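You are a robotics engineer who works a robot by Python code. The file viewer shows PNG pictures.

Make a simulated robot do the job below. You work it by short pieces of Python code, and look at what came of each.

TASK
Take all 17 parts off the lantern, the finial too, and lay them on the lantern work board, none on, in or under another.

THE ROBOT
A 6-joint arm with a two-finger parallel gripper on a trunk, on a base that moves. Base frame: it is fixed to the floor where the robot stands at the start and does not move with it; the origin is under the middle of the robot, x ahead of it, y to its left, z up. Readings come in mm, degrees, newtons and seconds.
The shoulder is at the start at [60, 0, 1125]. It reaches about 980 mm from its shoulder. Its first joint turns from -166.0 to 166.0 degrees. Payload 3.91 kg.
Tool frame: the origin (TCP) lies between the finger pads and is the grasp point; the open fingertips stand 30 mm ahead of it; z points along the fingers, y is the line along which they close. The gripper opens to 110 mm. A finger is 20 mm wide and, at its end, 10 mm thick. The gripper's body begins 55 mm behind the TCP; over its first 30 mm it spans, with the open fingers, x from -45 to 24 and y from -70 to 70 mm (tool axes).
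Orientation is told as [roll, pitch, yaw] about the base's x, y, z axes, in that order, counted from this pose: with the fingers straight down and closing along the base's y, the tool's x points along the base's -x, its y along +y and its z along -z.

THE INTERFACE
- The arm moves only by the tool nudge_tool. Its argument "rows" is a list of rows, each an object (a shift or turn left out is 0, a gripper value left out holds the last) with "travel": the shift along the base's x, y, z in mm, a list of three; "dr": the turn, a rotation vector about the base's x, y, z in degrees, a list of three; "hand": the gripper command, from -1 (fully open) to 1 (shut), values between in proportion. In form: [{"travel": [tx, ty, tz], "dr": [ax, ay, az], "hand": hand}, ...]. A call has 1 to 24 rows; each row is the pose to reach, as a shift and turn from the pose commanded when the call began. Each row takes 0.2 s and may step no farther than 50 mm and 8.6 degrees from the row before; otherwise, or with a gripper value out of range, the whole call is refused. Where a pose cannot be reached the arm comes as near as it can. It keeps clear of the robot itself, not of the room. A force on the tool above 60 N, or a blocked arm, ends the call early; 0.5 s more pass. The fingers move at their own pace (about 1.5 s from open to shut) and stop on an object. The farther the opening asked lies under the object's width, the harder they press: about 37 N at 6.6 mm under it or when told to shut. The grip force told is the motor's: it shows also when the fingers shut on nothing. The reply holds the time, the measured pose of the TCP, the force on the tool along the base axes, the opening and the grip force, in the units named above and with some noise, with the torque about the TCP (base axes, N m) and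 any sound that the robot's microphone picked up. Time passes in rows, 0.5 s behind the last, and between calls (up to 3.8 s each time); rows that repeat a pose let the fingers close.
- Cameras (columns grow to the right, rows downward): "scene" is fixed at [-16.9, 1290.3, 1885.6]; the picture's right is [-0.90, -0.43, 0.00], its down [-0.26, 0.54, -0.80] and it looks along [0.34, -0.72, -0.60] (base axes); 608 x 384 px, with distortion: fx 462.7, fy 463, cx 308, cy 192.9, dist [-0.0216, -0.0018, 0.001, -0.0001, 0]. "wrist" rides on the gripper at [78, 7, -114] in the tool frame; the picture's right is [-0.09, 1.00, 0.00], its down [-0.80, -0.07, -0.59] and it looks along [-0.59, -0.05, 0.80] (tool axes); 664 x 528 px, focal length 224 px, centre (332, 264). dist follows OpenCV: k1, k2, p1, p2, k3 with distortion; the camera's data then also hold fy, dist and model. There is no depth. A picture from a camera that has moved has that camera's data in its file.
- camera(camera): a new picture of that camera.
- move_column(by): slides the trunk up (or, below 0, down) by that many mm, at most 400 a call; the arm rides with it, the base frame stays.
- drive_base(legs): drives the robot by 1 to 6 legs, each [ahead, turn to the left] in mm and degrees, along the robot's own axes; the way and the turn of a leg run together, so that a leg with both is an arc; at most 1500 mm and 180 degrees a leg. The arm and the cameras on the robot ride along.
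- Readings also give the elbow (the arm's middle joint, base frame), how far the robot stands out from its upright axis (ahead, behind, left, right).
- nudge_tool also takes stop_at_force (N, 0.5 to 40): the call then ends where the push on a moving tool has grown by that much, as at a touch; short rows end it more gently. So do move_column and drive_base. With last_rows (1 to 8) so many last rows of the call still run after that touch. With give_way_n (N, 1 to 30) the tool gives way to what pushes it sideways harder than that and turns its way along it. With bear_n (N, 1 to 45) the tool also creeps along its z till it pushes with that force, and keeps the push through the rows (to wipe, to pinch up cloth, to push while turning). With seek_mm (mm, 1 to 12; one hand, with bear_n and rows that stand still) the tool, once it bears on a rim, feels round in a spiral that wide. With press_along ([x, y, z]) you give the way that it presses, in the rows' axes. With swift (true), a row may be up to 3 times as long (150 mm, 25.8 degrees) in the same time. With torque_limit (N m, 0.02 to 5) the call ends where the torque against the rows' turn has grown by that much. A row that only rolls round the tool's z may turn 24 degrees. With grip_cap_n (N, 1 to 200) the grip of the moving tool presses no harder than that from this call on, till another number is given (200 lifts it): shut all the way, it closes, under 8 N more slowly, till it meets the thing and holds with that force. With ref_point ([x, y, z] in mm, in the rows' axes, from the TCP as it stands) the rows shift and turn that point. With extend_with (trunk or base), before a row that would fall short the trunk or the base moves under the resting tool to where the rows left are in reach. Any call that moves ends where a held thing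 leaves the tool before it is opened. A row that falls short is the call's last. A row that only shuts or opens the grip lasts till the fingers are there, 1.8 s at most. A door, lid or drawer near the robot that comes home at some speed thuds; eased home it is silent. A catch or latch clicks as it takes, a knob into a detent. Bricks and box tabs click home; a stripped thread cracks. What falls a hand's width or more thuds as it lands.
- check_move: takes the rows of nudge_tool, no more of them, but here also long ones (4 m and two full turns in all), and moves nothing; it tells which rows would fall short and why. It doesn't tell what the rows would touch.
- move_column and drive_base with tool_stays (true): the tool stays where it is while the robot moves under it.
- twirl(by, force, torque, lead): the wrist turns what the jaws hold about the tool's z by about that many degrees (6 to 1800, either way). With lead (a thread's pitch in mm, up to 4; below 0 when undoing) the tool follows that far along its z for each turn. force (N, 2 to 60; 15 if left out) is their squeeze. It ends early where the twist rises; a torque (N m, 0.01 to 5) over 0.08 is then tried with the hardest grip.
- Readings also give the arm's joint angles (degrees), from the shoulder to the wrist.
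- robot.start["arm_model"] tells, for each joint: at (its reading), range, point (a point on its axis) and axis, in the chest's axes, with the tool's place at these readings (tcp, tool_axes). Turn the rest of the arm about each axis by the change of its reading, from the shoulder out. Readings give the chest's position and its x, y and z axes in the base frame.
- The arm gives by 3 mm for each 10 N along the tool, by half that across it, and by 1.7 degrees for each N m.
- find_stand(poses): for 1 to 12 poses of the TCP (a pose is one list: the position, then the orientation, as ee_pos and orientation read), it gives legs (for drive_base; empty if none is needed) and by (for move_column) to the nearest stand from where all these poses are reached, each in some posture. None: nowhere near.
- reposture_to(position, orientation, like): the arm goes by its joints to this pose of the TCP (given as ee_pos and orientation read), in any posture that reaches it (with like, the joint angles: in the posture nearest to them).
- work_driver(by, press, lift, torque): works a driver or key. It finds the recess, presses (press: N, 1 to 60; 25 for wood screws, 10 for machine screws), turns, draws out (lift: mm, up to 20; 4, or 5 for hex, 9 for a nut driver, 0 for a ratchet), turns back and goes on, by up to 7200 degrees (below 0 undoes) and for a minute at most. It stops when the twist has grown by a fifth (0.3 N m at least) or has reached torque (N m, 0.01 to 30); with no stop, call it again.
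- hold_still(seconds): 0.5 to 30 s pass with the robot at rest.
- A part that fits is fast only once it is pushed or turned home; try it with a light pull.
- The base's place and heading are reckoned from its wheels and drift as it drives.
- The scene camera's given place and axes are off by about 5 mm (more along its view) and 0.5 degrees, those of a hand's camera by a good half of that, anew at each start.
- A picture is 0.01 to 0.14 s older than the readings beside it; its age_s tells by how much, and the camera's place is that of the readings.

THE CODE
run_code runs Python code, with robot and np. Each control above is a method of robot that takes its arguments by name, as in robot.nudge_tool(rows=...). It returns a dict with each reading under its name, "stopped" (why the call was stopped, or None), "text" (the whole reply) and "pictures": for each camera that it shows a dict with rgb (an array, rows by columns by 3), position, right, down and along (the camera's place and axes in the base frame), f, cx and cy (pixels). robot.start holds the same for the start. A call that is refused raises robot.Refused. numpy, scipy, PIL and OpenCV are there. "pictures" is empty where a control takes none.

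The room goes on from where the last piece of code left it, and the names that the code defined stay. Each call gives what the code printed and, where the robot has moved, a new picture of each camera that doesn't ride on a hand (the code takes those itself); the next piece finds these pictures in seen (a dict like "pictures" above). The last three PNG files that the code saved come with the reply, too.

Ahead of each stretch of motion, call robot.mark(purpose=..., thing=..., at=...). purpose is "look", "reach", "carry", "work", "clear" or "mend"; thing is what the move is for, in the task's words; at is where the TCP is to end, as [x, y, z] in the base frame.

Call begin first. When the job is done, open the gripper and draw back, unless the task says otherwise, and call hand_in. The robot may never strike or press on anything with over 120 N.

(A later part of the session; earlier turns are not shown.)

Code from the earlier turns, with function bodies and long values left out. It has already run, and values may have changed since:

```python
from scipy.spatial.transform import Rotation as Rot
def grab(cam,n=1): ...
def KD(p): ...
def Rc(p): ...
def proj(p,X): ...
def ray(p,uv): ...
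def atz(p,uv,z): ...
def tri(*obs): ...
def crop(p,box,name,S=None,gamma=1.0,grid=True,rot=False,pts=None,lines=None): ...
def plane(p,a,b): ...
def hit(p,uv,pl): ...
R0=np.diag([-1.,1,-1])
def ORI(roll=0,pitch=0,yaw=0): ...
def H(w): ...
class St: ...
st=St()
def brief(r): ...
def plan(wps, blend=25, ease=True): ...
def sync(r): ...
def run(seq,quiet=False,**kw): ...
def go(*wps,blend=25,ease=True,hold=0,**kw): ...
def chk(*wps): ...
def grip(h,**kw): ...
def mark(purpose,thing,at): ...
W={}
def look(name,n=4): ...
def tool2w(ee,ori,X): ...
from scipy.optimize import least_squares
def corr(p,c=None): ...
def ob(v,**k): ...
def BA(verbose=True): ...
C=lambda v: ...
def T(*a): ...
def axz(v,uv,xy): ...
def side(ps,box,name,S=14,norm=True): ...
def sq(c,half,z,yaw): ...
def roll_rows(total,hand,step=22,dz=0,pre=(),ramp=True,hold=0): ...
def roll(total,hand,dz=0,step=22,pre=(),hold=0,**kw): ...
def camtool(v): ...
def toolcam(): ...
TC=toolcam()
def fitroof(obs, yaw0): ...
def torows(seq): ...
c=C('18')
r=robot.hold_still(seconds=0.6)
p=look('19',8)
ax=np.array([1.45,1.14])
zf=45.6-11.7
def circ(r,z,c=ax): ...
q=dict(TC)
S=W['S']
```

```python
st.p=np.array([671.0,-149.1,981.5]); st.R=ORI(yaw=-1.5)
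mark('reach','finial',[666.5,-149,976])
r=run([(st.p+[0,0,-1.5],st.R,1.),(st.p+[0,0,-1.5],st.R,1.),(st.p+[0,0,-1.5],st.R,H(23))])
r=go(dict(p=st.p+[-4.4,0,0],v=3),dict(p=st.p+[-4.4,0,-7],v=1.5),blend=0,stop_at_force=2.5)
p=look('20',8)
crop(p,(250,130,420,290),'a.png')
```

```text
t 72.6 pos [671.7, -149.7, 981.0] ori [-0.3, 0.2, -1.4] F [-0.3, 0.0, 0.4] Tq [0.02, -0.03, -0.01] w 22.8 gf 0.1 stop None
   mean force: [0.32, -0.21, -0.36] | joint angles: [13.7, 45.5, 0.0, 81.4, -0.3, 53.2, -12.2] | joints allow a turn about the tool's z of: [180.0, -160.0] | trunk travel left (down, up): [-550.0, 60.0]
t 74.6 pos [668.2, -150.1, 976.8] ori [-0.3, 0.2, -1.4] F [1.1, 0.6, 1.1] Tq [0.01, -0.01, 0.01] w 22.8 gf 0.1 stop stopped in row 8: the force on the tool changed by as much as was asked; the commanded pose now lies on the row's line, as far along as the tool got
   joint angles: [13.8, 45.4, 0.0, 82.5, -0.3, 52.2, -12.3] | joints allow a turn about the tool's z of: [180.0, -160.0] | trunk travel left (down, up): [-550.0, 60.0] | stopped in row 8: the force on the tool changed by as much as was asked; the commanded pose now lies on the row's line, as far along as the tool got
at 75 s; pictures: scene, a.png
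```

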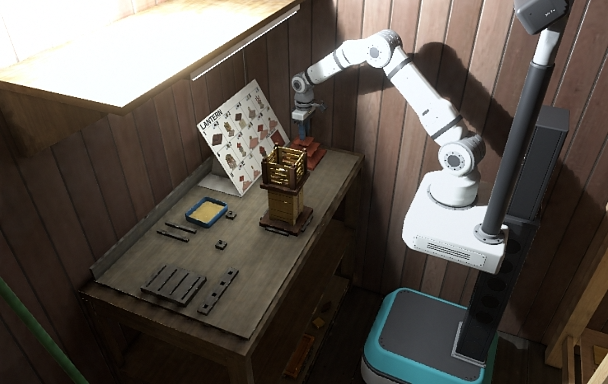

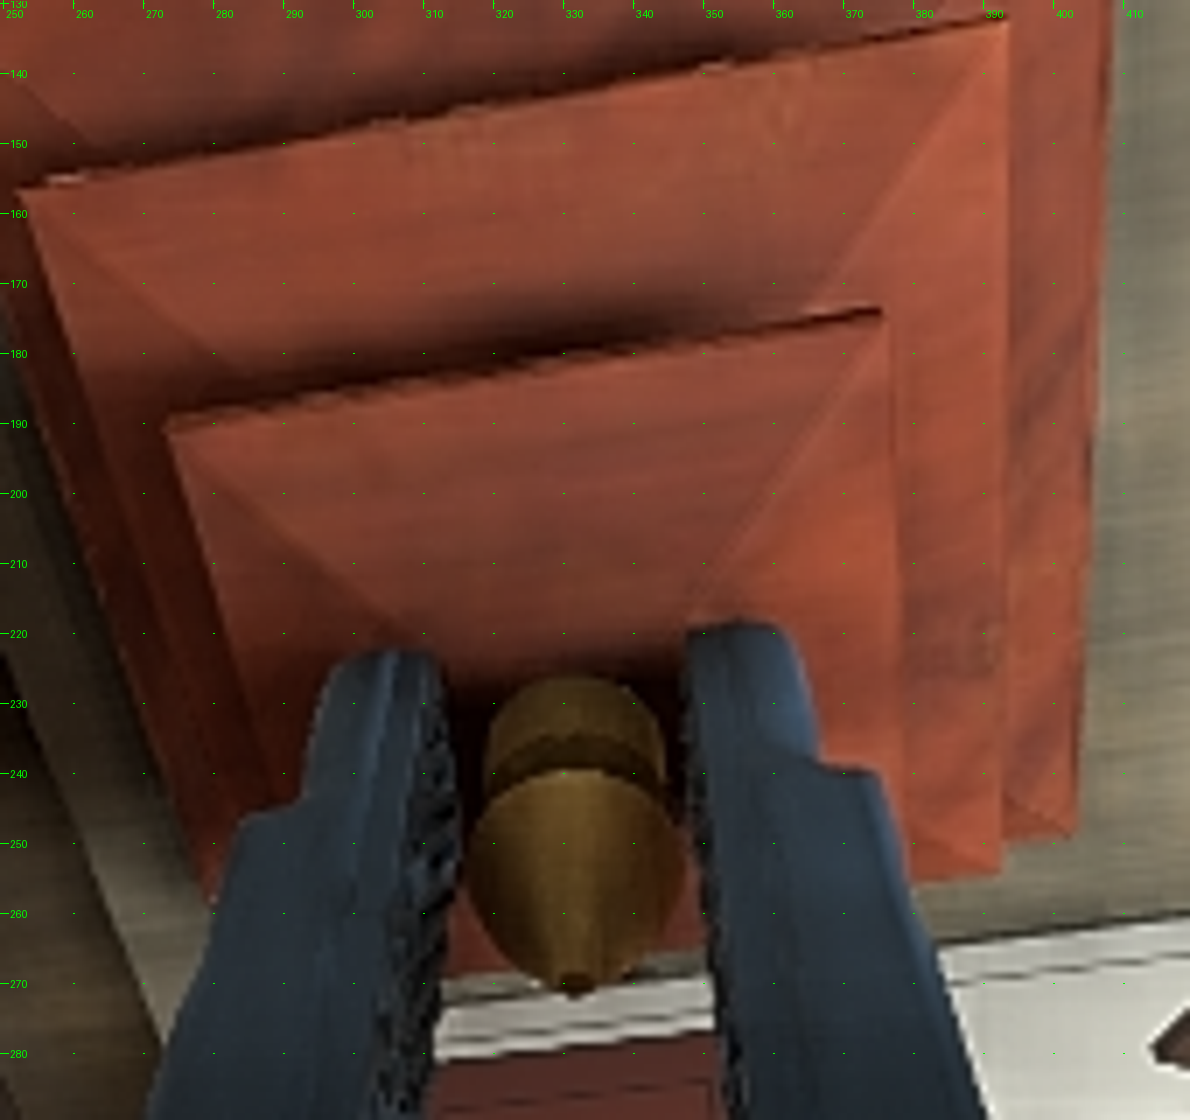

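```python
x,e=fitroof([(35.2,0,1,-1,(273.3,190.5)),(35.2,0,1,1,(376.3,174.3)),(53,33.4,1,-1,(251.8,156.5)),(53,33.4,1,1,(393.3,132))],-4); print(x,e)
st.R=ORI(yaw=-1.5)
mark('work','finial',st.p)
r=grip(1.)
pry0=st.p.copy(); pryR=st.R
Gt=np.array([x[0],0,30-22.]); ecc=10-x[0]; dG=22.
G0=pry0+pryR.as_matrix()@R0@Gt
def prypose(th,press):
    R=pryR*Rot.from_euler('y',-th,degrees=True); t=np.radians(th)
    lift=dG*np.cos(t)+ecc*np.sin(t)-dG
    return G0+[0,0,lift-press]-R.as_matrix()@R0@Gt,R,1.
print(ecc,[prypose(t,0)[0].round(1) for t in (0,18,32)], prypose(18,0)[1].as_matrix()@R0@[0,0,1])
seq=[prypose(t,pr) for t,pr in [(0.5,1),(2,2),(4,2),(6,2),(8,2),(10,2),(12,2),(14,2),(16,2),(18,2),(18,2),(18,2)]]
r=run(seq,stop_at_force=22)
p=look('21',8)
crop(p,(230,130,440,310),'a.png',gamma=.7)
S=grab('scene',8); crop(S,(270,100,350,190),'b.png',gamma=.55)
```

```text
[-2.47847532  1.8028114  39.79874108 -3.84180171] 0.5556658629757294
t 76.0 pos [668.4, -149.9, 976.5] ori [-0.3, 0.1, -1.4] F [-0.2, -0.8, 2.5] Tq [0.05, -0.01, -0.03] w 17.9 gf 36.6 stop None
   mean force: [0.13, -0.49, 1.23] | joint angles: [13.8, 45.4, 0.0, 82.6, -0.3, 52.1, -12.2] | joints allow a turn about the tool's z of: [180.0, -160.0] | trunk travel left (down, up): [-550.0, 60.0]
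12.478475317136855 [array([ 668.2, -150.1,  976.8]), array([ 665.8, -150. ,  978.4]), array([ 664.3, -150. ,  977.5])] [ 0.3089111  -0.00808912 -0.95105652]
t 78.6 pos [663.5, -148.2, 976.4] ori [-0.5, -17.7, -1.6] F [-3.8, 0.4, 5.5] Tq [0.06, 0.12, 0.03] w 17.9 gf 37.0 stop None
   mean force: [-3.69, -0.27, 5.79] | joint angles: [15.1, 38.5, 0.0, 97.9, 8.0, 26.6, -20.1] | joints allow a turn about the tool's z of: [190.0, -150.0] | trunk travel left (down, up): [-550.0, 60.0] | heard: pop
at 79 s; pictures: scene, a.png, b.png
```

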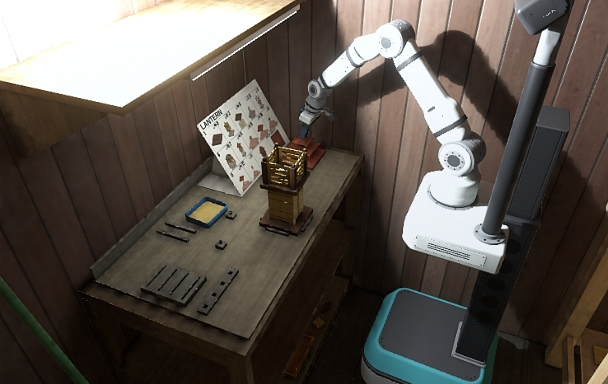

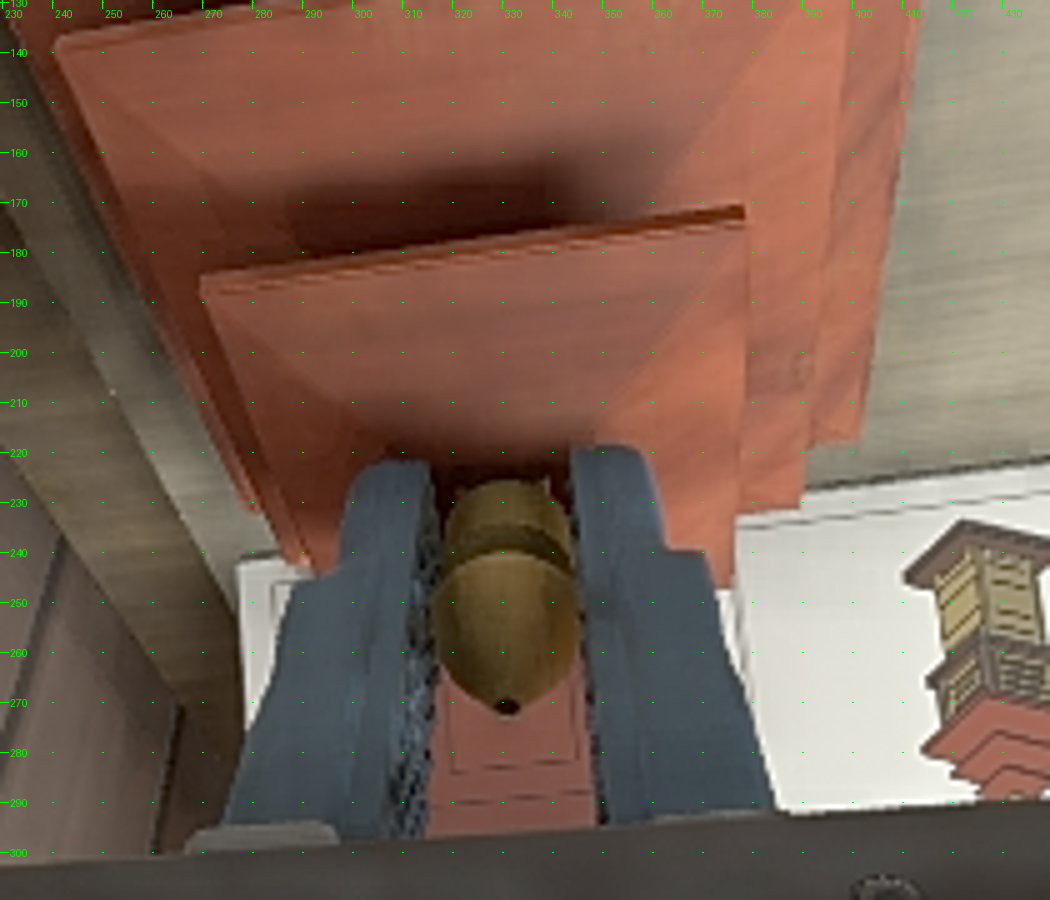

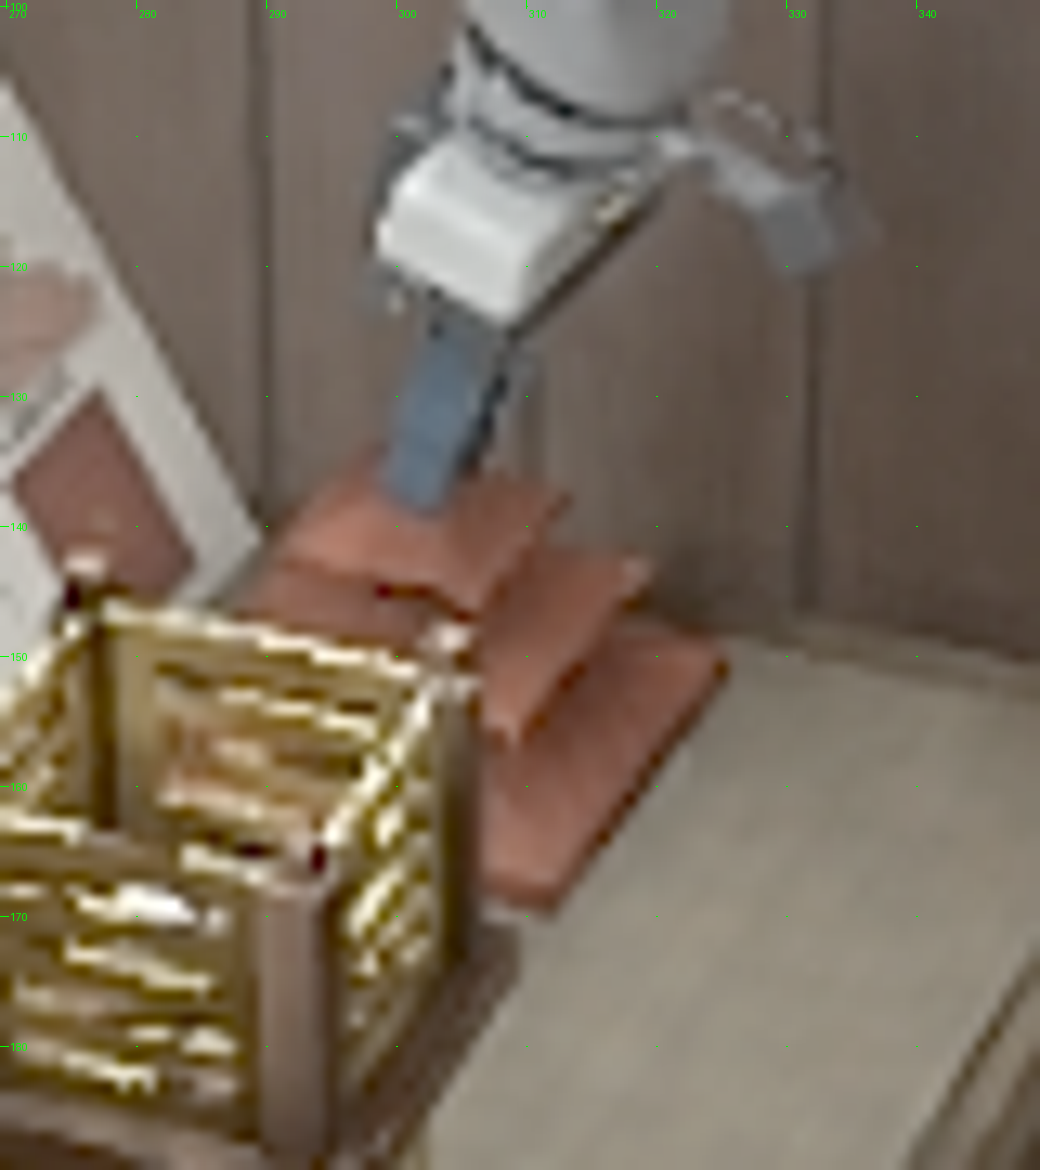

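```python
Bt=np.array([-2.5,0,30.]); B0=st.p+st.R.as_matrix()@R0@Bt
def pb(th,dz):
    R=pryR*Rot.from_euler('y',-th,degrees=True); return B0+[0,0,dz]-R.as_matrix()@R0@Bt,R,1.
seq=[pb(t,dz) for t,dz in [(17,1.5),(15,4),(12,7),(9,11),(6,15),(3,20),(1,25),(0,28),(0,28),(0,28)]]
mark('work','finial',seq[-1][0])
r=run(seq)
p=look('22',8)
crop(p,(200,60,460,310),'a.png',gamma=.7)
S=grab('scene',8); crop(S,(270,100,350,190),'b.png',gamma=.55)
```

```text
t 80.7 pos [673.1, -150.1, 1004.9] ori [-0.4, -0.1, -1.6] F [-0.4, 0.5, 0.2] Tq [-0.05, 0.0, -0.01] w 17.9 gf 37.0 stop None
   mean force: [-0.01, -0.38, -0.24] | joint angles: [13.6, 43.8, 0.0, 80.5, -0.4, 55.4, -11.8] | joints allow a turn about the tool's z of: [180.0, -160.0] | trunk travel left (down, up): [-550.0, 60.0]
at 81 s; pictures: scene, a.png, b.png
```

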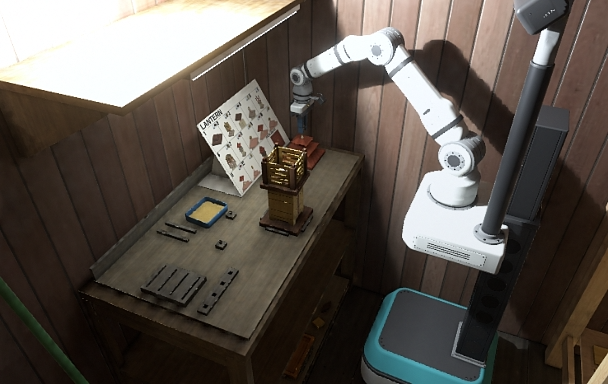

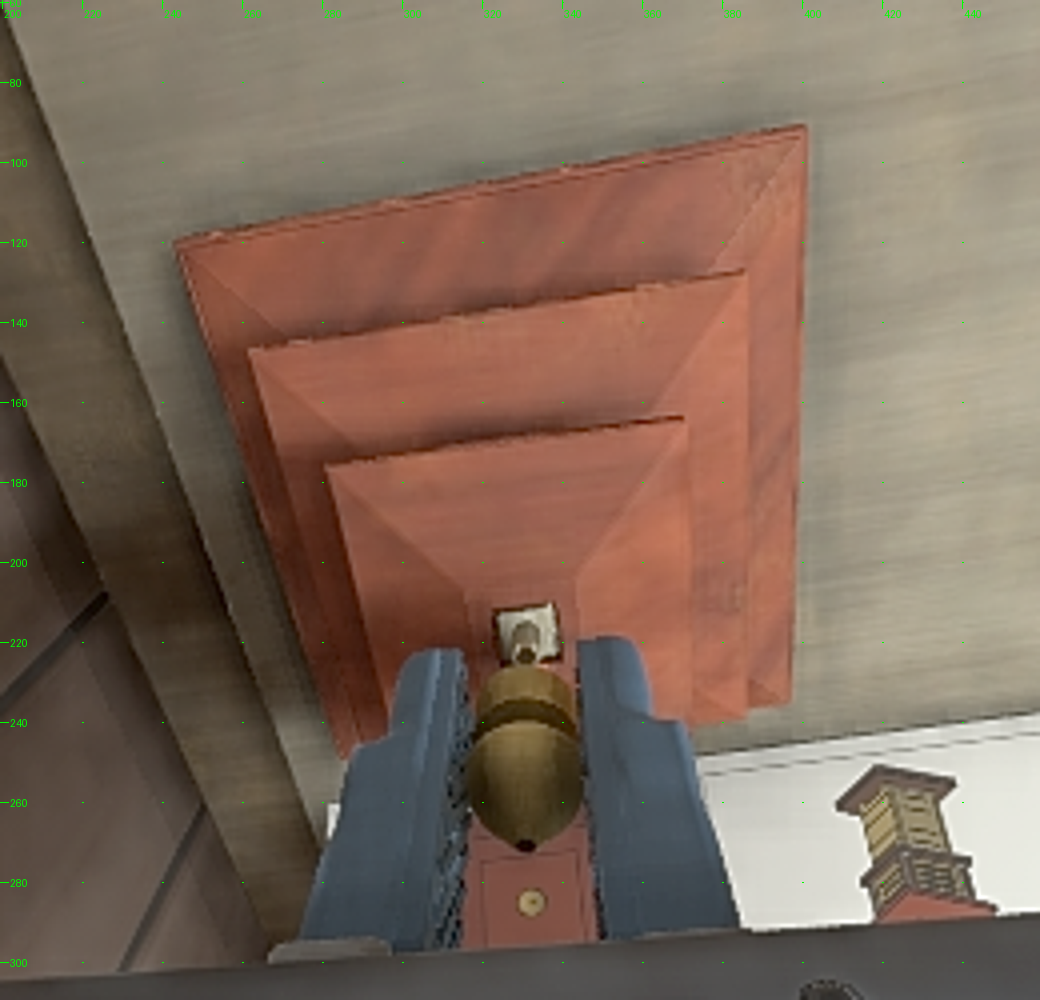

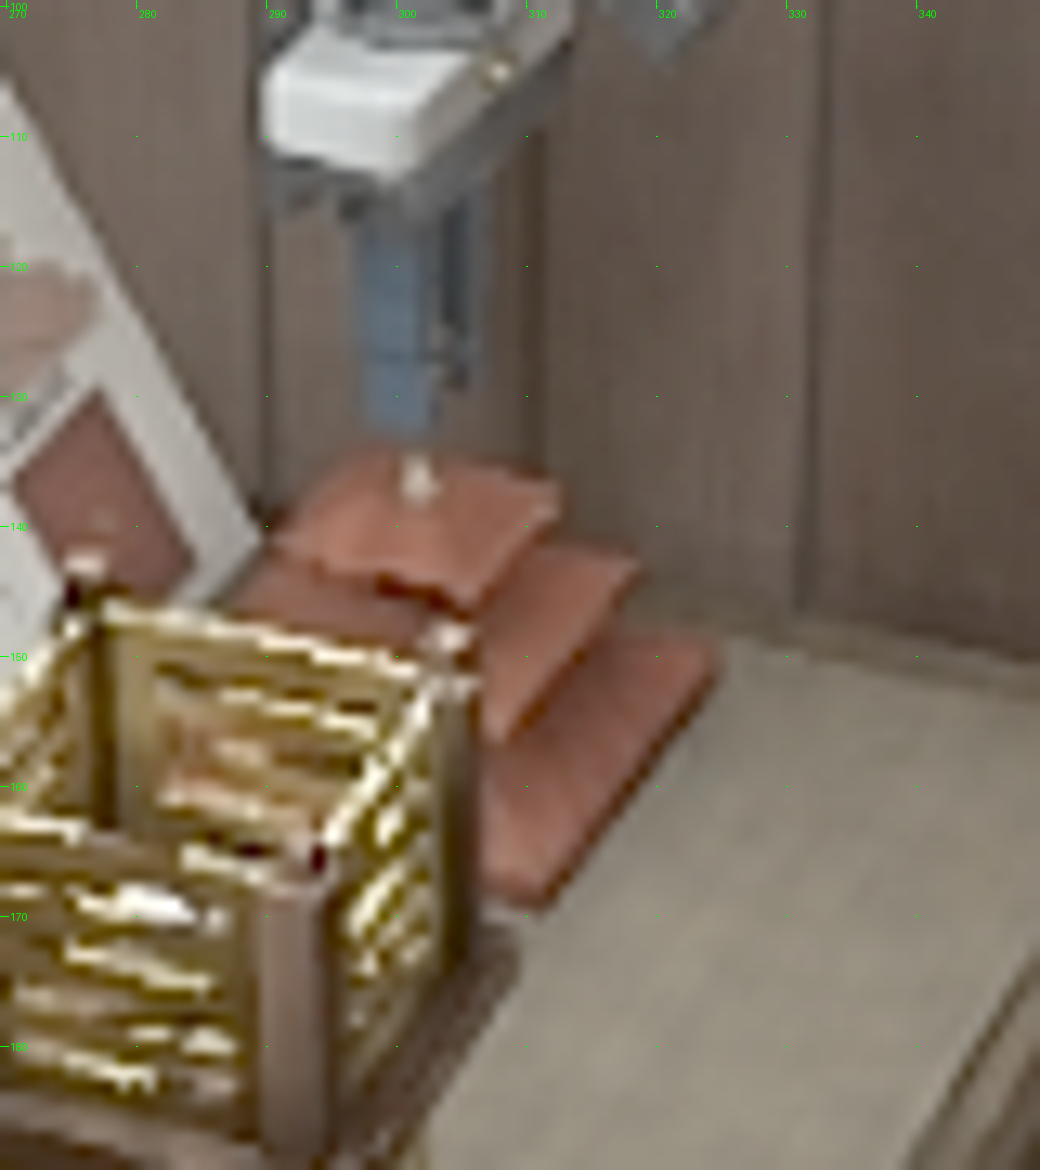

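```python
x,e=fitroof([(35.2,0,1,-1,(280.3,175.8)),(35.2,0,1,1,(370.5,163.3)),(53,33.4,1,-1,(261,146.8)),(53,33.4,1,1,(385.8,126.8))],-4); print(x,e)
print('stack axis',tool2w(W['22']['ee'],W['22']['ori'],x[:3]).round(1))
PF=[722,-22,881]
mark('carry','finial',PF)
r=go(dict(p=[700,-50,1008],R=ORI(yaw=2),v=35),dict(p=[722,-22,950],v=35),dict(p=[722,-22,891],v=25),blend=35)
r=go(dict(p=[722,-22,874],v=2.5),stop_at_force=2.5)
p=look('23',6)
crop(p,(100,60,560,310),'a.png',gamma=.7)
```

```text
[-1.18655935  1.28231365 68.43729953 -2.92507413] 0.5354208668282467
stack axis [[ 674.4 -149.3  936.5]]
t 83.1 pos [721.3, -23.1, 888.7] ori [-0.1, 0.2, 1.9] F [0.6, -0.1, -0.3] Tq [-0.02, 0.02, 0.02] w 18.0 gf 36.6 stop None
   joint angles: [1.9, 57.4, 0.0, 73.5, -0.2, 49.2, -3.7] | joints allow a turn about the tool's z of: [170.0, -160.0] | trunk travel left (down, up): [-550.0, 60.0]
t 84.7 pos [721.3, -20.4, 882.2] ori [-0.1, 0.1, 1.9] F [0.7, -0.6, 0.8] Tq [-0.02, 0.02, -0.01] w 18.0 gf 36.8 stop stopped in row 6: the force on the tool changed by as much as was asked; the commanded pose now lies on the row's line, as far along as the tool got
   joint angles: [1.8, 58.2, 0.0, 73.3, -0.2, 48.6, -3.6] | joints allow a turn about the tool's z of: [170.0, -170.0] | trunk travel left (down, up): [-550.0, 60.0] | stopped in row 6: the force on the tool changed by as much as was asked; the commanded pose now lies on the row's line, as far along as the tool got
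at 85 s; pictures: scene, a.png
```

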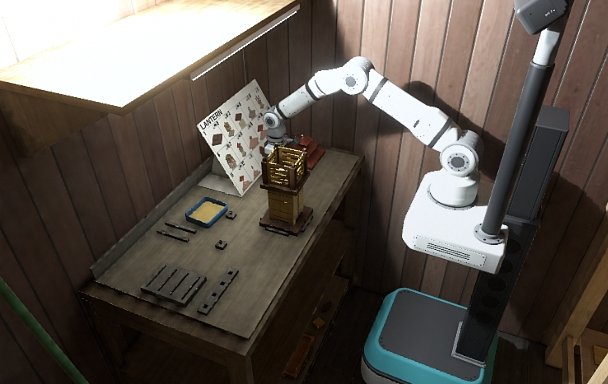

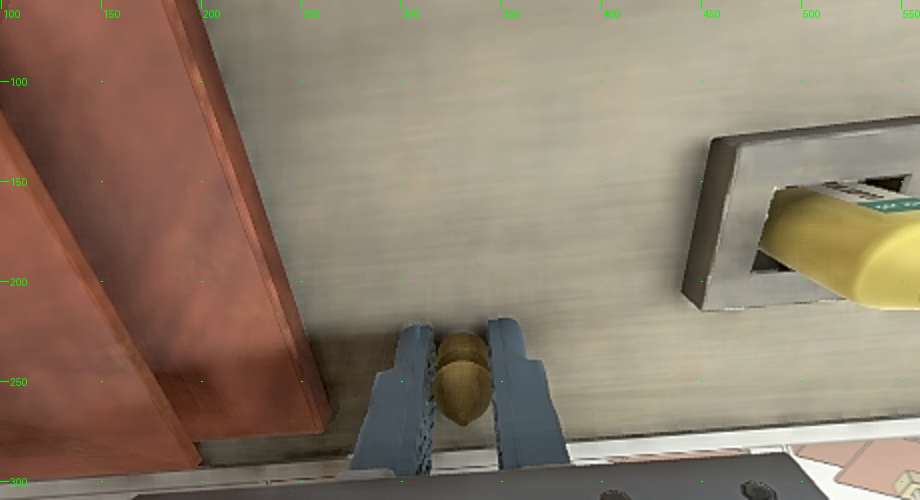

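```python
crop(W['23'],(0,0,280,310),'a.png',gamma=.6)
def onplane(v,uv,P,n):
    return hit(C(v),uv,(np.array(n,float),np.array(P,float))).round(1)
```

```text
at 85 s; pictures: a.png
```

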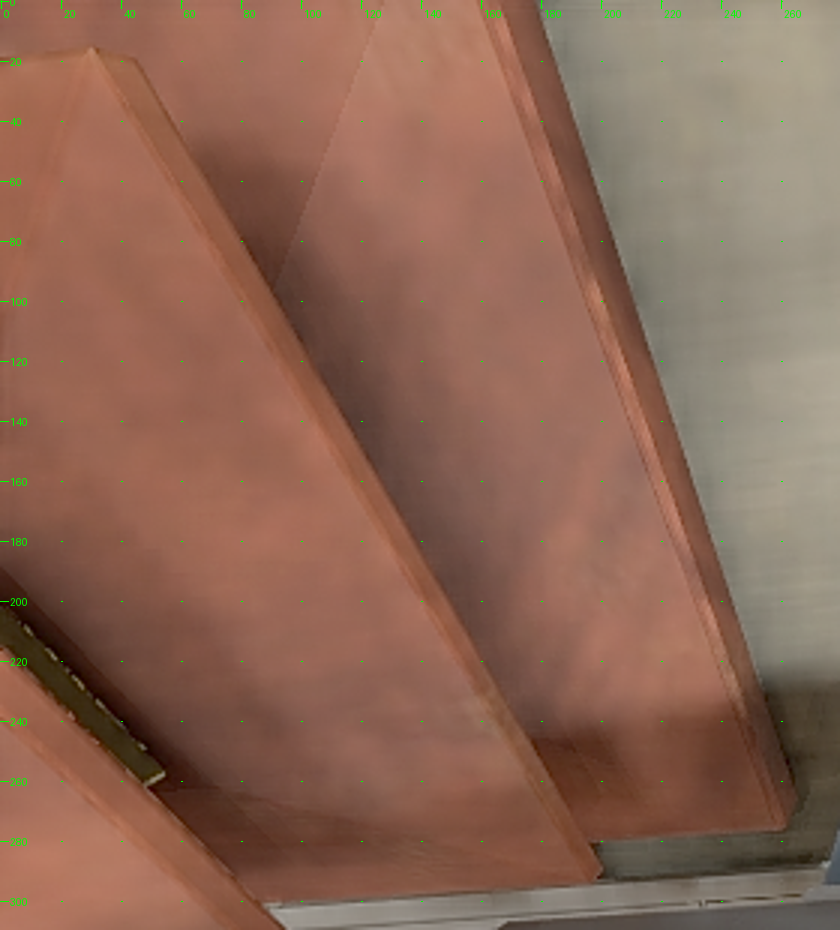

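```python
A=np.array([674.4,-149.3,0]); n=[-np.sin(np.radians(1.3)),np.cos(np.radians(1.3)),0]
for nm,h,uvs in [('r2',53,[(30,15.5),(44.5,20),(197,293),(200,289)]),('r3',35.2,[(0,235),(0,215),(76,308),(94,308)]),('r1',74.5,[(158,0),(166,0),(179,0),(261,276),(265,265)])]:
    print(nm,[onplane('23',uv,A+np.array(n)*h,n).tolist() for uv in uvs])
for h in (14,17,20): print('spacer',h,[onplane('23',uv,A+np.array(n)*h,n).tolist() for uv in [(54.5,258),(0,200)]])
```

```text
r2 [[620.4, -97.5, 906.5], [620.5, -97.5, 902.8], [724.1, -95.2, 906.1], [724.2, -95.2, 902.8]]
r3 [[669.2, -114.2, 938.2], [664.7, -114.3, 934.5], [699.2, -113.5, 938.9], [703.6, -113.4, 934.8]]
r1 [[612.0, -76.2, 877.5], [610.6, -76.2, 871.7], [608.0, -76.3, 860.8], [742.1, -73.2, 871.2], [741.5, -73.3, 858.8]]
spacer 14 [[689.8, -134.9, 918.8], [665.3, -135.5, 918.1]]
spacer 17 [[688.6, -132.0, 920.7], [664.7, -132.5, 920.0]]
spacer 20 [[687.5, -129.0, 922.6], [664.1, -129.5, 922.0]]
at 85 s; pictures: none, as the robot has not moved
```

```python
st.R=ORI(yaw=2)
mark('clear','finial',[721,-21,935])
grip(H(32),quiet=True)
mark('reach','top roof',[674.4,-149.3,985])
r=go(dict(p=st.p+[0,0,70],v=30),dict(p=[705,-70,1012],h=H(70),R=ORI(yaw=1.3),v=40),dict(p=[674.4,-149.3,1008],h=H(86),v=35),dict(p=[674.4,-149.3,980],v=20),blend=25)
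p=look('24',6)
crop(p,(200,60,560,310),'a.png',gamma=.7)
```

```text
t 88.1 pos [674.7, -149.8, 980.6] ori [-0.7, 0.3, 1.5] F [-0.3, -0.1, 0.2] Tq [-0.02, 0.03, 0.0] w 86.3 gf 0.0 stop None
   joint angles: [13.5, 45.9, 0.0, 80.8, -0.8, 53.4, -14.6] | joints allow a turn about the tool's z of: [180.0, -150.0] | trunk travel left (down, up): [-550.0, 60.0]
at 88 s; pictures: scene, a.png
```

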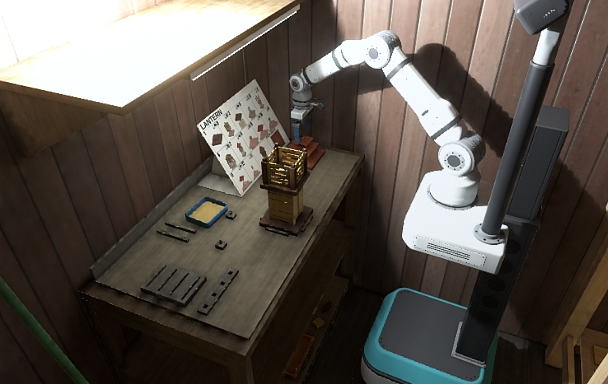

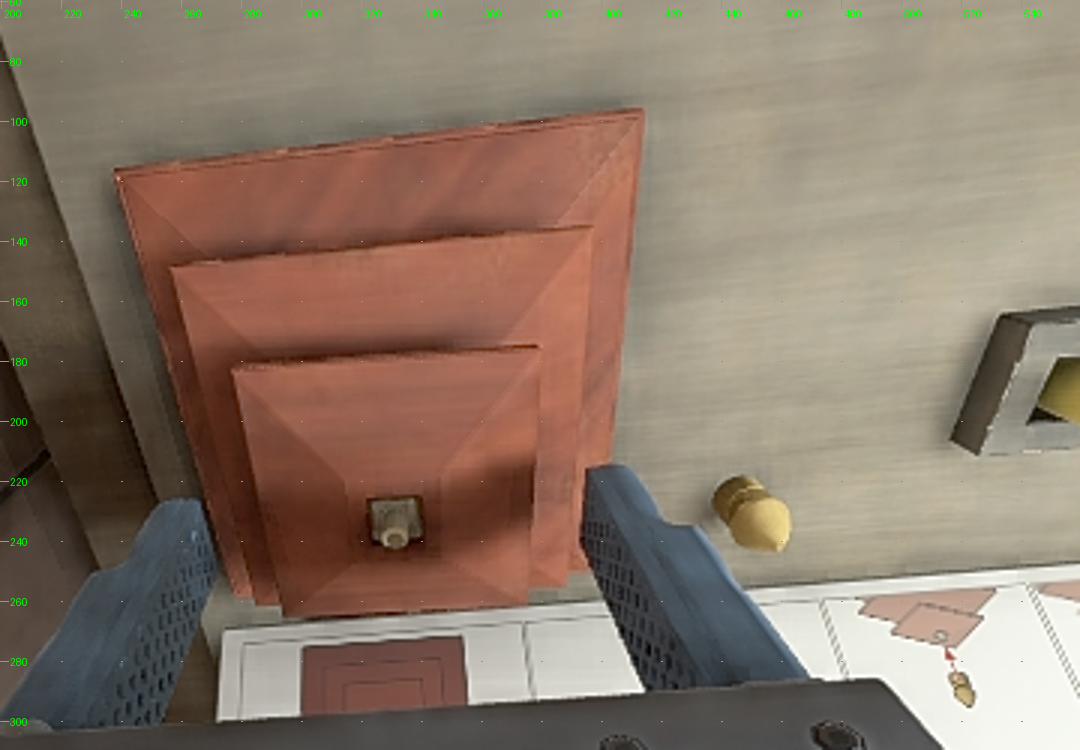

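```python
x3,e=fitroof([(35.2,0,1,-1,(277,182.3)),(35.2,0,1,1,(379,174.7)),(35.2,0,-1,1,(375.3,260.3)),(35.2,0,-1,-1,(293.5,265.5))],0); print(x3,e)
x2,e=fitroof([(53,0,1,-1,(256.5,148.5)),(53,0,1,1,(396.7,134.7)),(53,0,-1,1,(388,254.8)),(53,0,-1,-1,(284.3,261.3))],0); print(x2,e)
# eave top at tool z = x3[2]; want underside (3.8 lower) 1.7 mm behind the tips
dz=x3[2]+3.8-28.3
tgt=st.p+np.array([-x3[0],x3[1]-1.2,-dz]); print(tgt)
mark('reach','top roof',tgt)
r=go(dict(p=tgt,R=ORI(yaw=1.3-x3[3]),h=H(79),v=12))
p=look('25',6)
crop(p,(230,130,440,310),'a.png',gamma=.7)
```

```text
[-1.51712159  1.55724972 43.71296103  0.82609152] 0.7770193658083144
[-1.43946997  1.71040105 75.99495516  0.17052515] 0.5969026637126831
[ 675.91712159 -148.94275028  960.78703897]
t 89.2 pos [675.6, -150.5, 960.0] ori [-0.3, -0.2, 0.7] F [-0.5, -0.8, 0.4] Tq [0.03, -0.02, 0.04] w 79.6 gf 0.0 stop None
   joint angles: [13.6, 47.5, 0.0, 81.2, -0.4, 51.1, -14.0] | joints allow a turn about the tool's z of: [180.0, -150.0] | trunk travel left (down, up): [-550.0, 60.0]
at 89 s; pictures: scene, a.png
```

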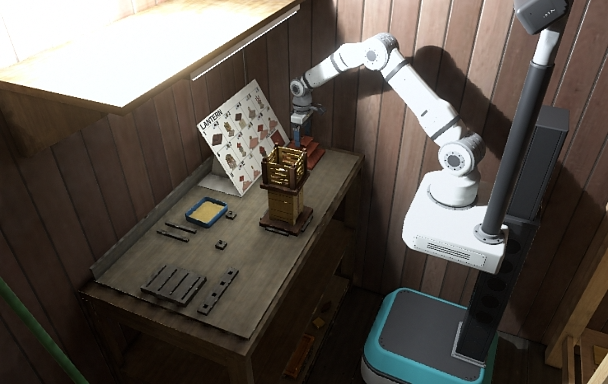

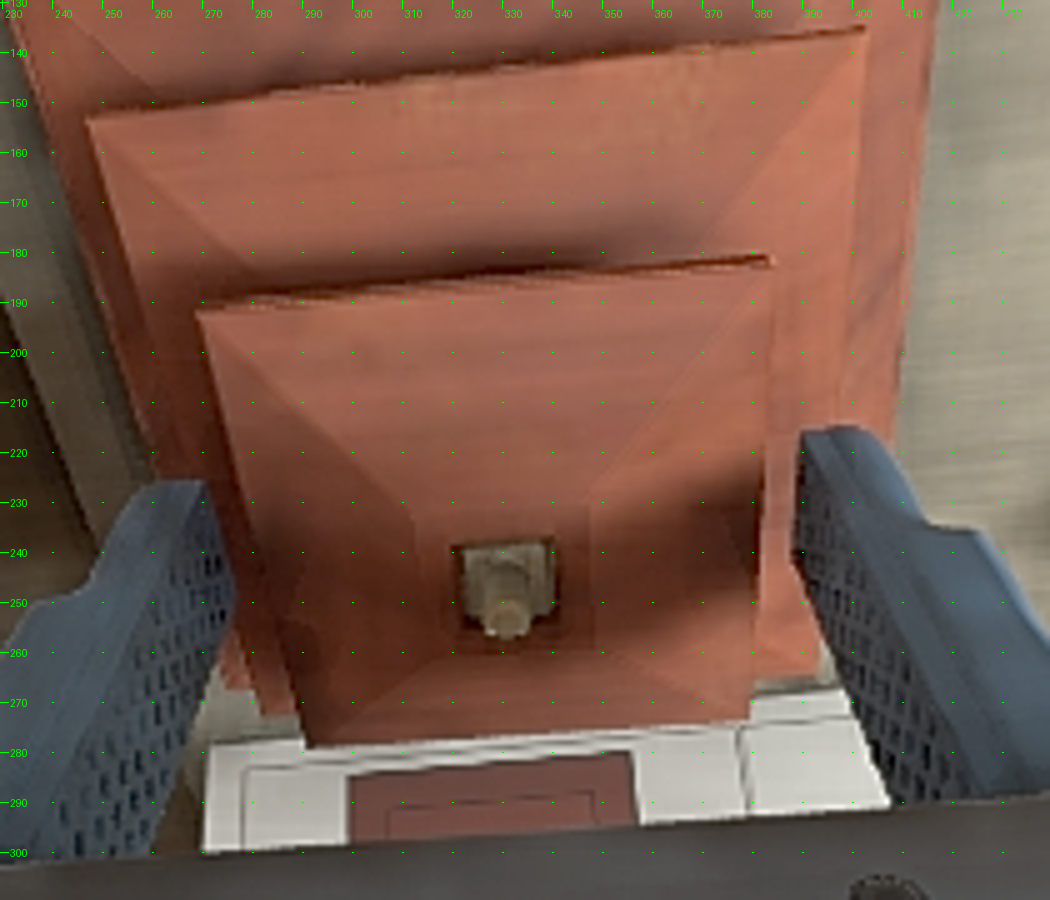

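```python
x3,e=fitroof([(35.2,0,1,-1,(268.5,191.5)),(35.2,0,1,1,(384,182)),(35.2,0,-1,1,(379.5,273.5)),(35.2,0,-1,-1,(290.5,279))],0); print(x3,e)
r=grip(1.,grip_cap_n=16)
P3=[520,-52,882]
mark('carry','top roof',P3)
r=go(dict(p=st.p+[0,0,36],v=9),hold=1)
p=look('26',4); crop(p,(230,130,440,310),'a.png',gamma=.7)
```

```text
[-0.6119624   1.22893114 23.97908435  0.16656608] 0.2965454154604572
t 90.4 pos [675.3, -150.4, 960.3] ori [-0.3, -0.1, 0.7] F [-0.4, 0.5, 1.5] Tq [0.01, 0.03, 0.04] w 69.2 gf 13.4 stop None
   mean force: [-0.14, 0.2, 0.56] | joint angles: [13.6, 47.4, 0.0, 81.3, -0.4, 51.1, -14.1] | joints allow a turn about the tool's z of: [180.0, -150.0] | trunk travel left (down, up): [-550.0, 60.0]
t 91.7 pos [676.8, -149.3, 996.8] ori [-0.4, -0.1, 0.8] F [-0.7, 0.0, -0.2] Tq [0.0, 0.03, 0.0] w 69.2 gf 13.7 stop None
   joint angles: [13.5, 44.6, 0.0, 80.4, -0.4, 54.8, -13.9] | joints allow a turn about the tool's z of: [180.0, -150.0] | trunk travel left (down, up): [-550.0, 60.0]
at 92 s; pictures: scene, a.png
```

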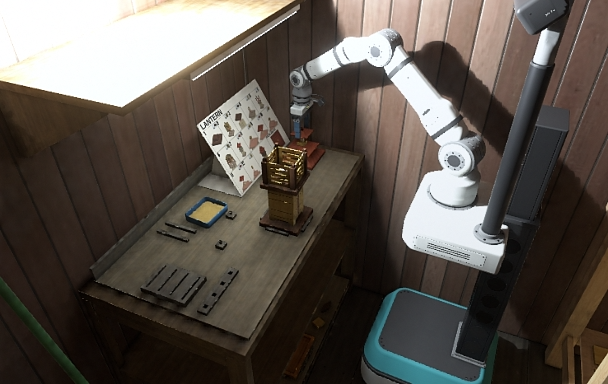

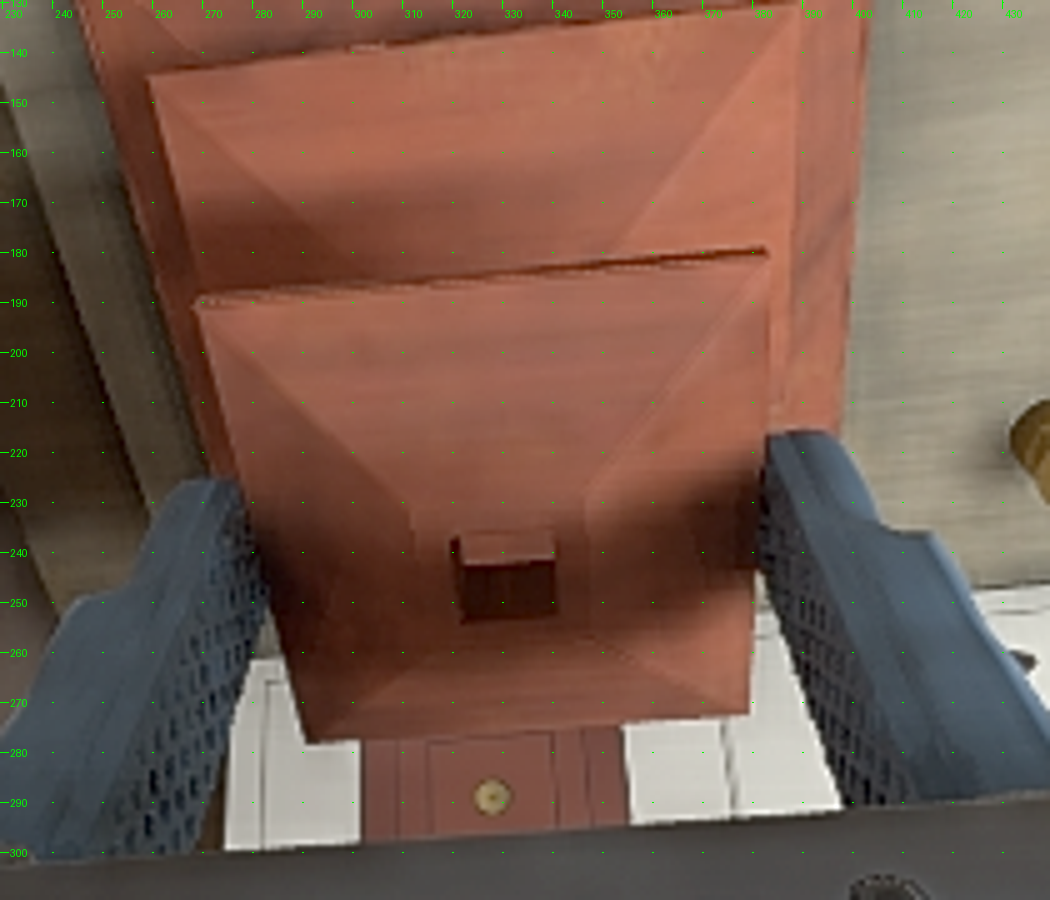

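```python
def touch(zlow,f=2.5,v=2.5):
    R=st.R; xy=st.p[:2].copy()
    r=go(dict(p=[*xy,zlow],v=v),stop_at_force=f,ease=False); st.R=R
    return r
r=go(dict(p=[560,-75,1000],R=ORI(yaw=2.2),v=40),dict(p=[520,-52,945],v=35),dict(p=[520,-52,891],v=25),blend=35)
r=touch(875)
p=look('27',4); crop(p,(200,100,480,310),'a.png',gamma=.7)
if r['stopped'] and r['ee_pos'][2]<887:
    mark('clear','top roof',st.p+[0,0,40])
    grip(H(84),quiet=True)
    mark('reach','upper spacer',[675.5,-149.3,990])
    r=go(dict(p=st.p+[0,0,55],v=30),dict(p=[570,-85,1010],h=H(66),R=ORI(yaw=1),v=45),dict(p=[675.5,-149.3,1010],h=H(52),v=40),dict(p=[675.5,-149.3,982],v=20),blend=30)
    p=look('28',6); crop(p,(230,130,440,310),'b.png',gamma=.7)
```

```text
t 94.0 pos [519.7, -51.6, 889.6] ori [-0.3, 0.1, 2.1] F [0.0, 0.8, 0.3] Tq [0.03, 0.01, 0.03] w 69.2 gf 12.9 stop None
   joint angles: [6.4, 38.0, 0.0, 117.7, -0.8, 24.4, -7.8] | joints allow a turn about the tool's z of: [180.0, -160.0] | trunk travel left (down, up): [-550.0, 60.0]
t 95.5 pos [520.7, -52.5, 881.6] ori [-0.3, 0.1, 2.1] F [0.1, -0.3, 0.9] Tq [0.06, -0.01, 0.02] w 69.2 gf 13.4 stop stopped in row 5: the force on the tool changed by as much as was asked; the commanded pose now lies on the row's line, as far along as the tool got
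   joint angles: [6.4, 39.0, 0.0, 117.5, -0.8, 23.5, -7.8] | joints allow a turn about the tool's z of: [180.0, -160.0] | trunk travel left (down, up): [-550.0, 60.0] | stopped in row 5: the force on the tool changed by as much as was asked; the commanded pose now lies on the row's line, as far along as the tool got
t 98.5 pos [674.7, -149.0, 984.8] ori [-0.4, 0.3, 1.1] F [0.4, -0.1, -0.1] Tq [0.0, 0.02, 0.03] w 52.9 gf 0.0 stop None
   joint angles: [13.5, 45.6, 0.0, 80.7, -0.6, 53.9, -14.2] | joints allow a turn about the tool's z of: [180.0, -150.0] | trunk travel left (down, up): [-550.0, 60.0]
at 98 s; pictures: scene, a.png, b.png
```

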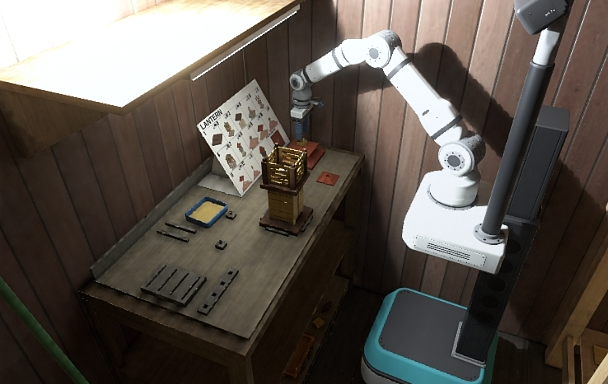

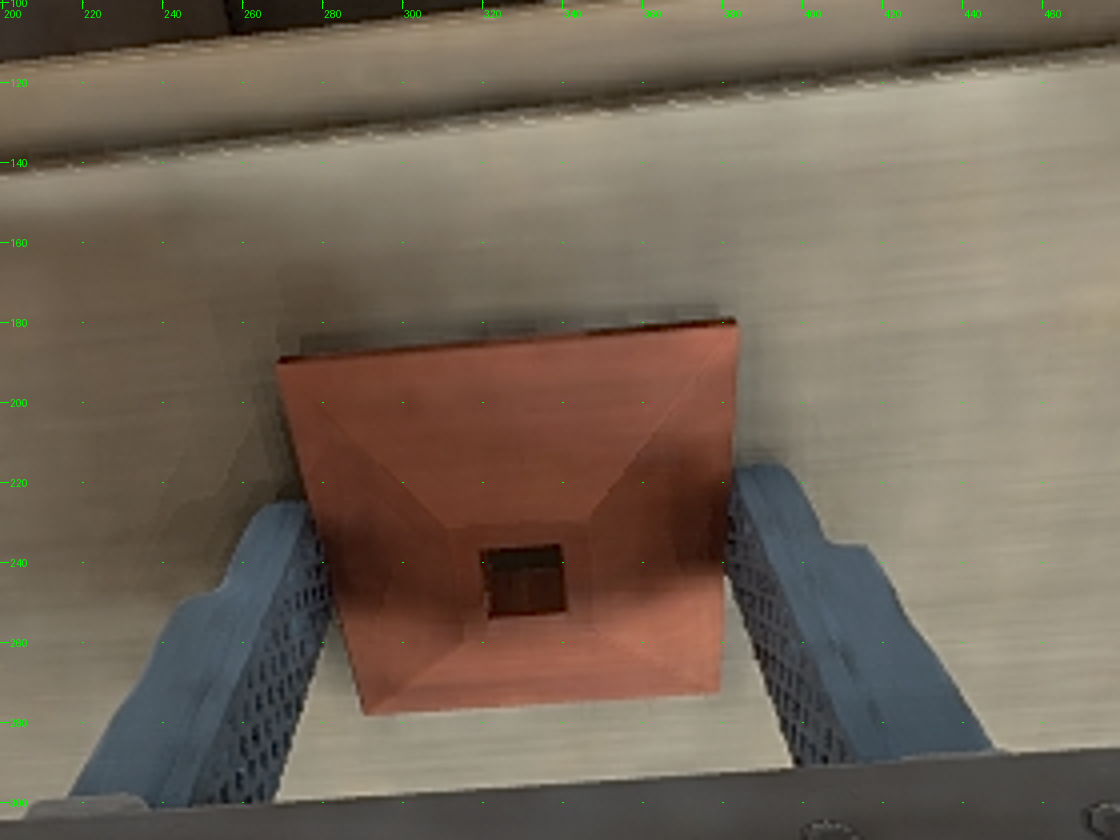

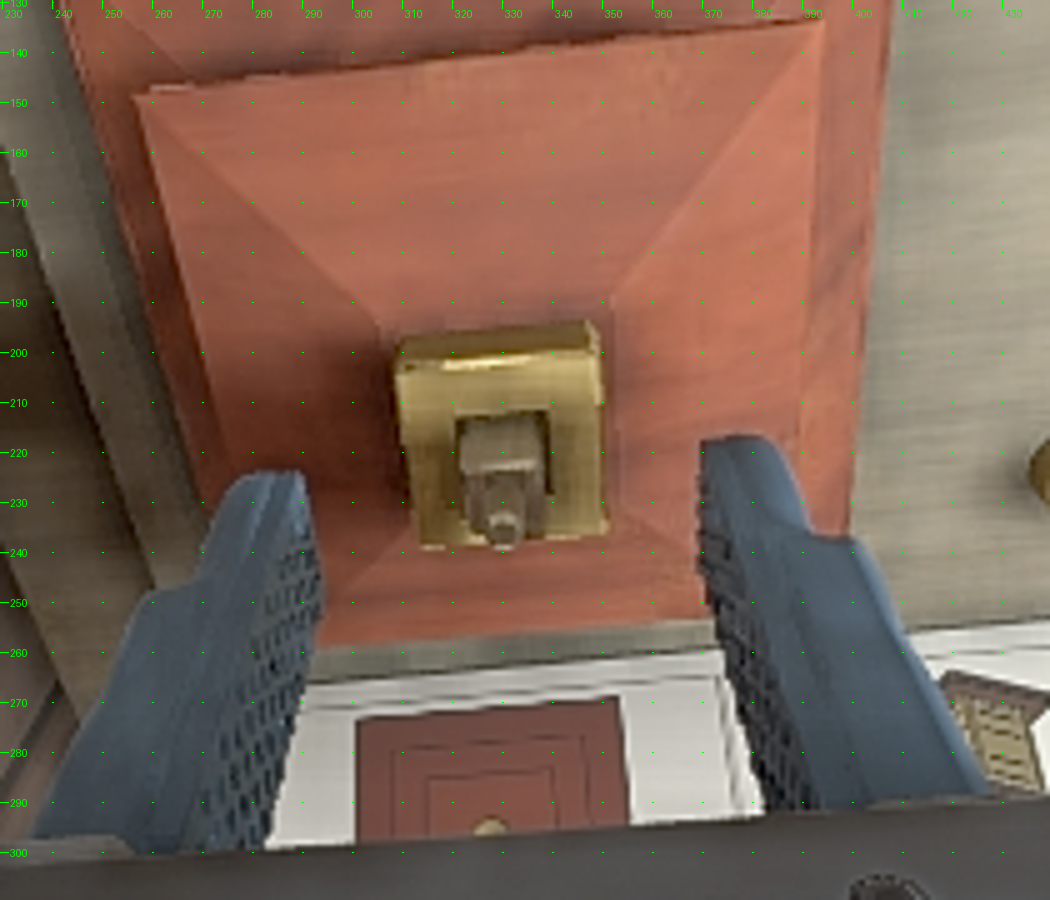

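```python
x2,e=fitroof([(53,0,1,-1,(256.5,148.8)),(53,0,1,1,(394.5,134))],0); print(x2,e)
def fitsq(uvs,axis,z0=55,h0=15):
    # uvs keyed by (sx,sy); axis xy known -> half, z, yaw
    def f(x):
        a=np.radians(x[2]); M=np.array([[np.cos(a),-np.sin(a)],[np.sin(a),np.cos(a)]])
        X=[[*(np.array([axis[0],x[3]])+M@np.array(k)*x[0]),x[1]] for k in uvs]
        return (proj(TC,X)-np.array(list(uvs.values()))).ravel()
    s=least_squares(f,[h0,z0,0,axis[1]]); return s.x.round(2),np.abs(s.fun).max().round(2)
print('top',fitsq({(1,-1):(308.5,203),(1,1):(349.5,199.5),(-1,1):(351,236),(-1,-1):(313,239)},x2[:2]))
print('bottom',fitsq({(1,-1):(309,197),(1,1):(347.5,193.5)},x2[:2]))
print('flat',fitsq({(1,-1):(305.5,195),(1,1):(351.5,190.5),(-1,1):(353.5,232)},x2[:2]))
print('masttop',fitsq({(1,-1):(322,223.5),(1,1):(337,222),(-1,1):(338.5,236.5),(-1,-1):(323.5,237.5)},x2[:2]))
```

```text
[-1.71181557  1.37061767 80.25622267 -0.51250155] 1.4949819160392508e-11
top (array([15.95, 53.76,  0.33,  0.96]), np.float64(0.46))
bottom (array([15.79, 67.55, -0.33,  0.5 ]), np.float64(0.0))
flat (array([18.59, 65.19, -0.65,  1.09]), np.float64(0.11))
masttop (array([ 5.79, 37.21, -0.35,  0.81]), np.float64(0.37))
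at 98 s; pictures: none, as the robot has not moved
```

```python
tgt=st.p+np.array([1.2,0,-33]); 
mark('reach','upper spacer',tgt)
r=go(dict(p=tgt,h=H(42),v=14))
r=grip(1.,grip_cap_n=16)
PS=[664,-20,885]
mark('carry','upper spacer',PS)
r=go(dict(p=st.p+[0,0,52],v=11))
p=look('29',4); crop(p,(230,130,440,310),'a.png',gamma=.7)
if 29<r['grip_width']<34 and r['wrist_force'][2]>-3:
    r=go(dict(p=[668,-50,1005],R=ORI(yaw=2.2),v=35),dict(p=[664,-20,950],v=35),dict(p=[664,-20,893],v=25),blend=35)
    r=touch(877)
    p=look('30',4); crop(p,(150,100,520,310),'b.png',gamma=.7)
```

```text
t 99.8 pos [676.4, -149.0, 950.6] ori [-0.4, 0.4, 1.1] F [0.2, 0.4, 0.4] Tq [-0.01, -0.01, 0.01] w 41.8 gf 0.0 stop None
   joint angles: [13.5, 48.5, 0.0, 80.9, -0.6, 50.8, -14.1] | joints allow a turn about the tool's z of: [180.0, -150.0] | trunk travel left (down, up): [-550.0, 60.0]
t 100.9 pos [676.5, -149.5, 950.6] ori [-0.3, 0.4, 1.1] F [0.8, -0.1, -0.3] Tq [0.03, -0.01, -0.01] w 31.7 gf 14.2 stop None
   mean force: [-0.16, -0.04, 0.1] | joint angles: [13.5, 48.5, 0.0, 81.0, -0.5, 50.7, -14.2] | joints allow a turn about the tool's z of: [180.0, -150.0] | trunk travel left (down, up): [-550.0, 60.0]
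t 102.4 pos [676.3, -149.5, 1001.7] ori [-0.3, 0.3, 1.1] F [-0.5, 0.0, 0.1] Tq [-0.02, 0.02, -0.01] w 31.6 gf 14.0 stop None
   joint angles: [13.5, 44.4, 0.0, 79.8, -0.5, 56.0, -14.3] | joints allow a turn about the tool's z of: [180.0, -150.0] | trunk travel left (down, up): [-550.0, 60.0]
t 104.5 pos [663.0, -19.4, 896.1] ori [-0.3, 0.1, 2.4] F [0.1, 0.7, -0.5] Tq [0.01, 0.0, -0.03] w 31.6 gf 14.4 stop None
   joint angles: [1.8, 49.8, 0.0, 88.9, -0.5, 41.2, -3.9] | joints allow a turn about the tool's z of: [170.0, -160.0] | trunk travel left (down, up): [-550.0, 60.0]
t 106.0 pos [663.6, -20.2, 887.6] ori [-0.3, 0.1, 2.4] F [-0.2, 0.8, 0.7] Tq [-0.03, 0.0, -0.04] w 31.6 gf 13.8 stop stopped in row 5: the force on the tool changed by as much as was asked; the commanded pose now lies on the row's line, as far along as the tool got
   joint angles: [1.9, 50.7, 0.0, 88.6, -0.5, 40.6, -3.9] | joints allow a turn about the tool's z of: [170.0, -170.0] | trunk travel left (down, up): [-550.0, 60.0] | stopped in row 5: the force on the tool changed by as much as was asked; the commanded pose now lies on the row's line, as far along as the tool got
at 106 s; pictures: scene, a.png, b.png
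```

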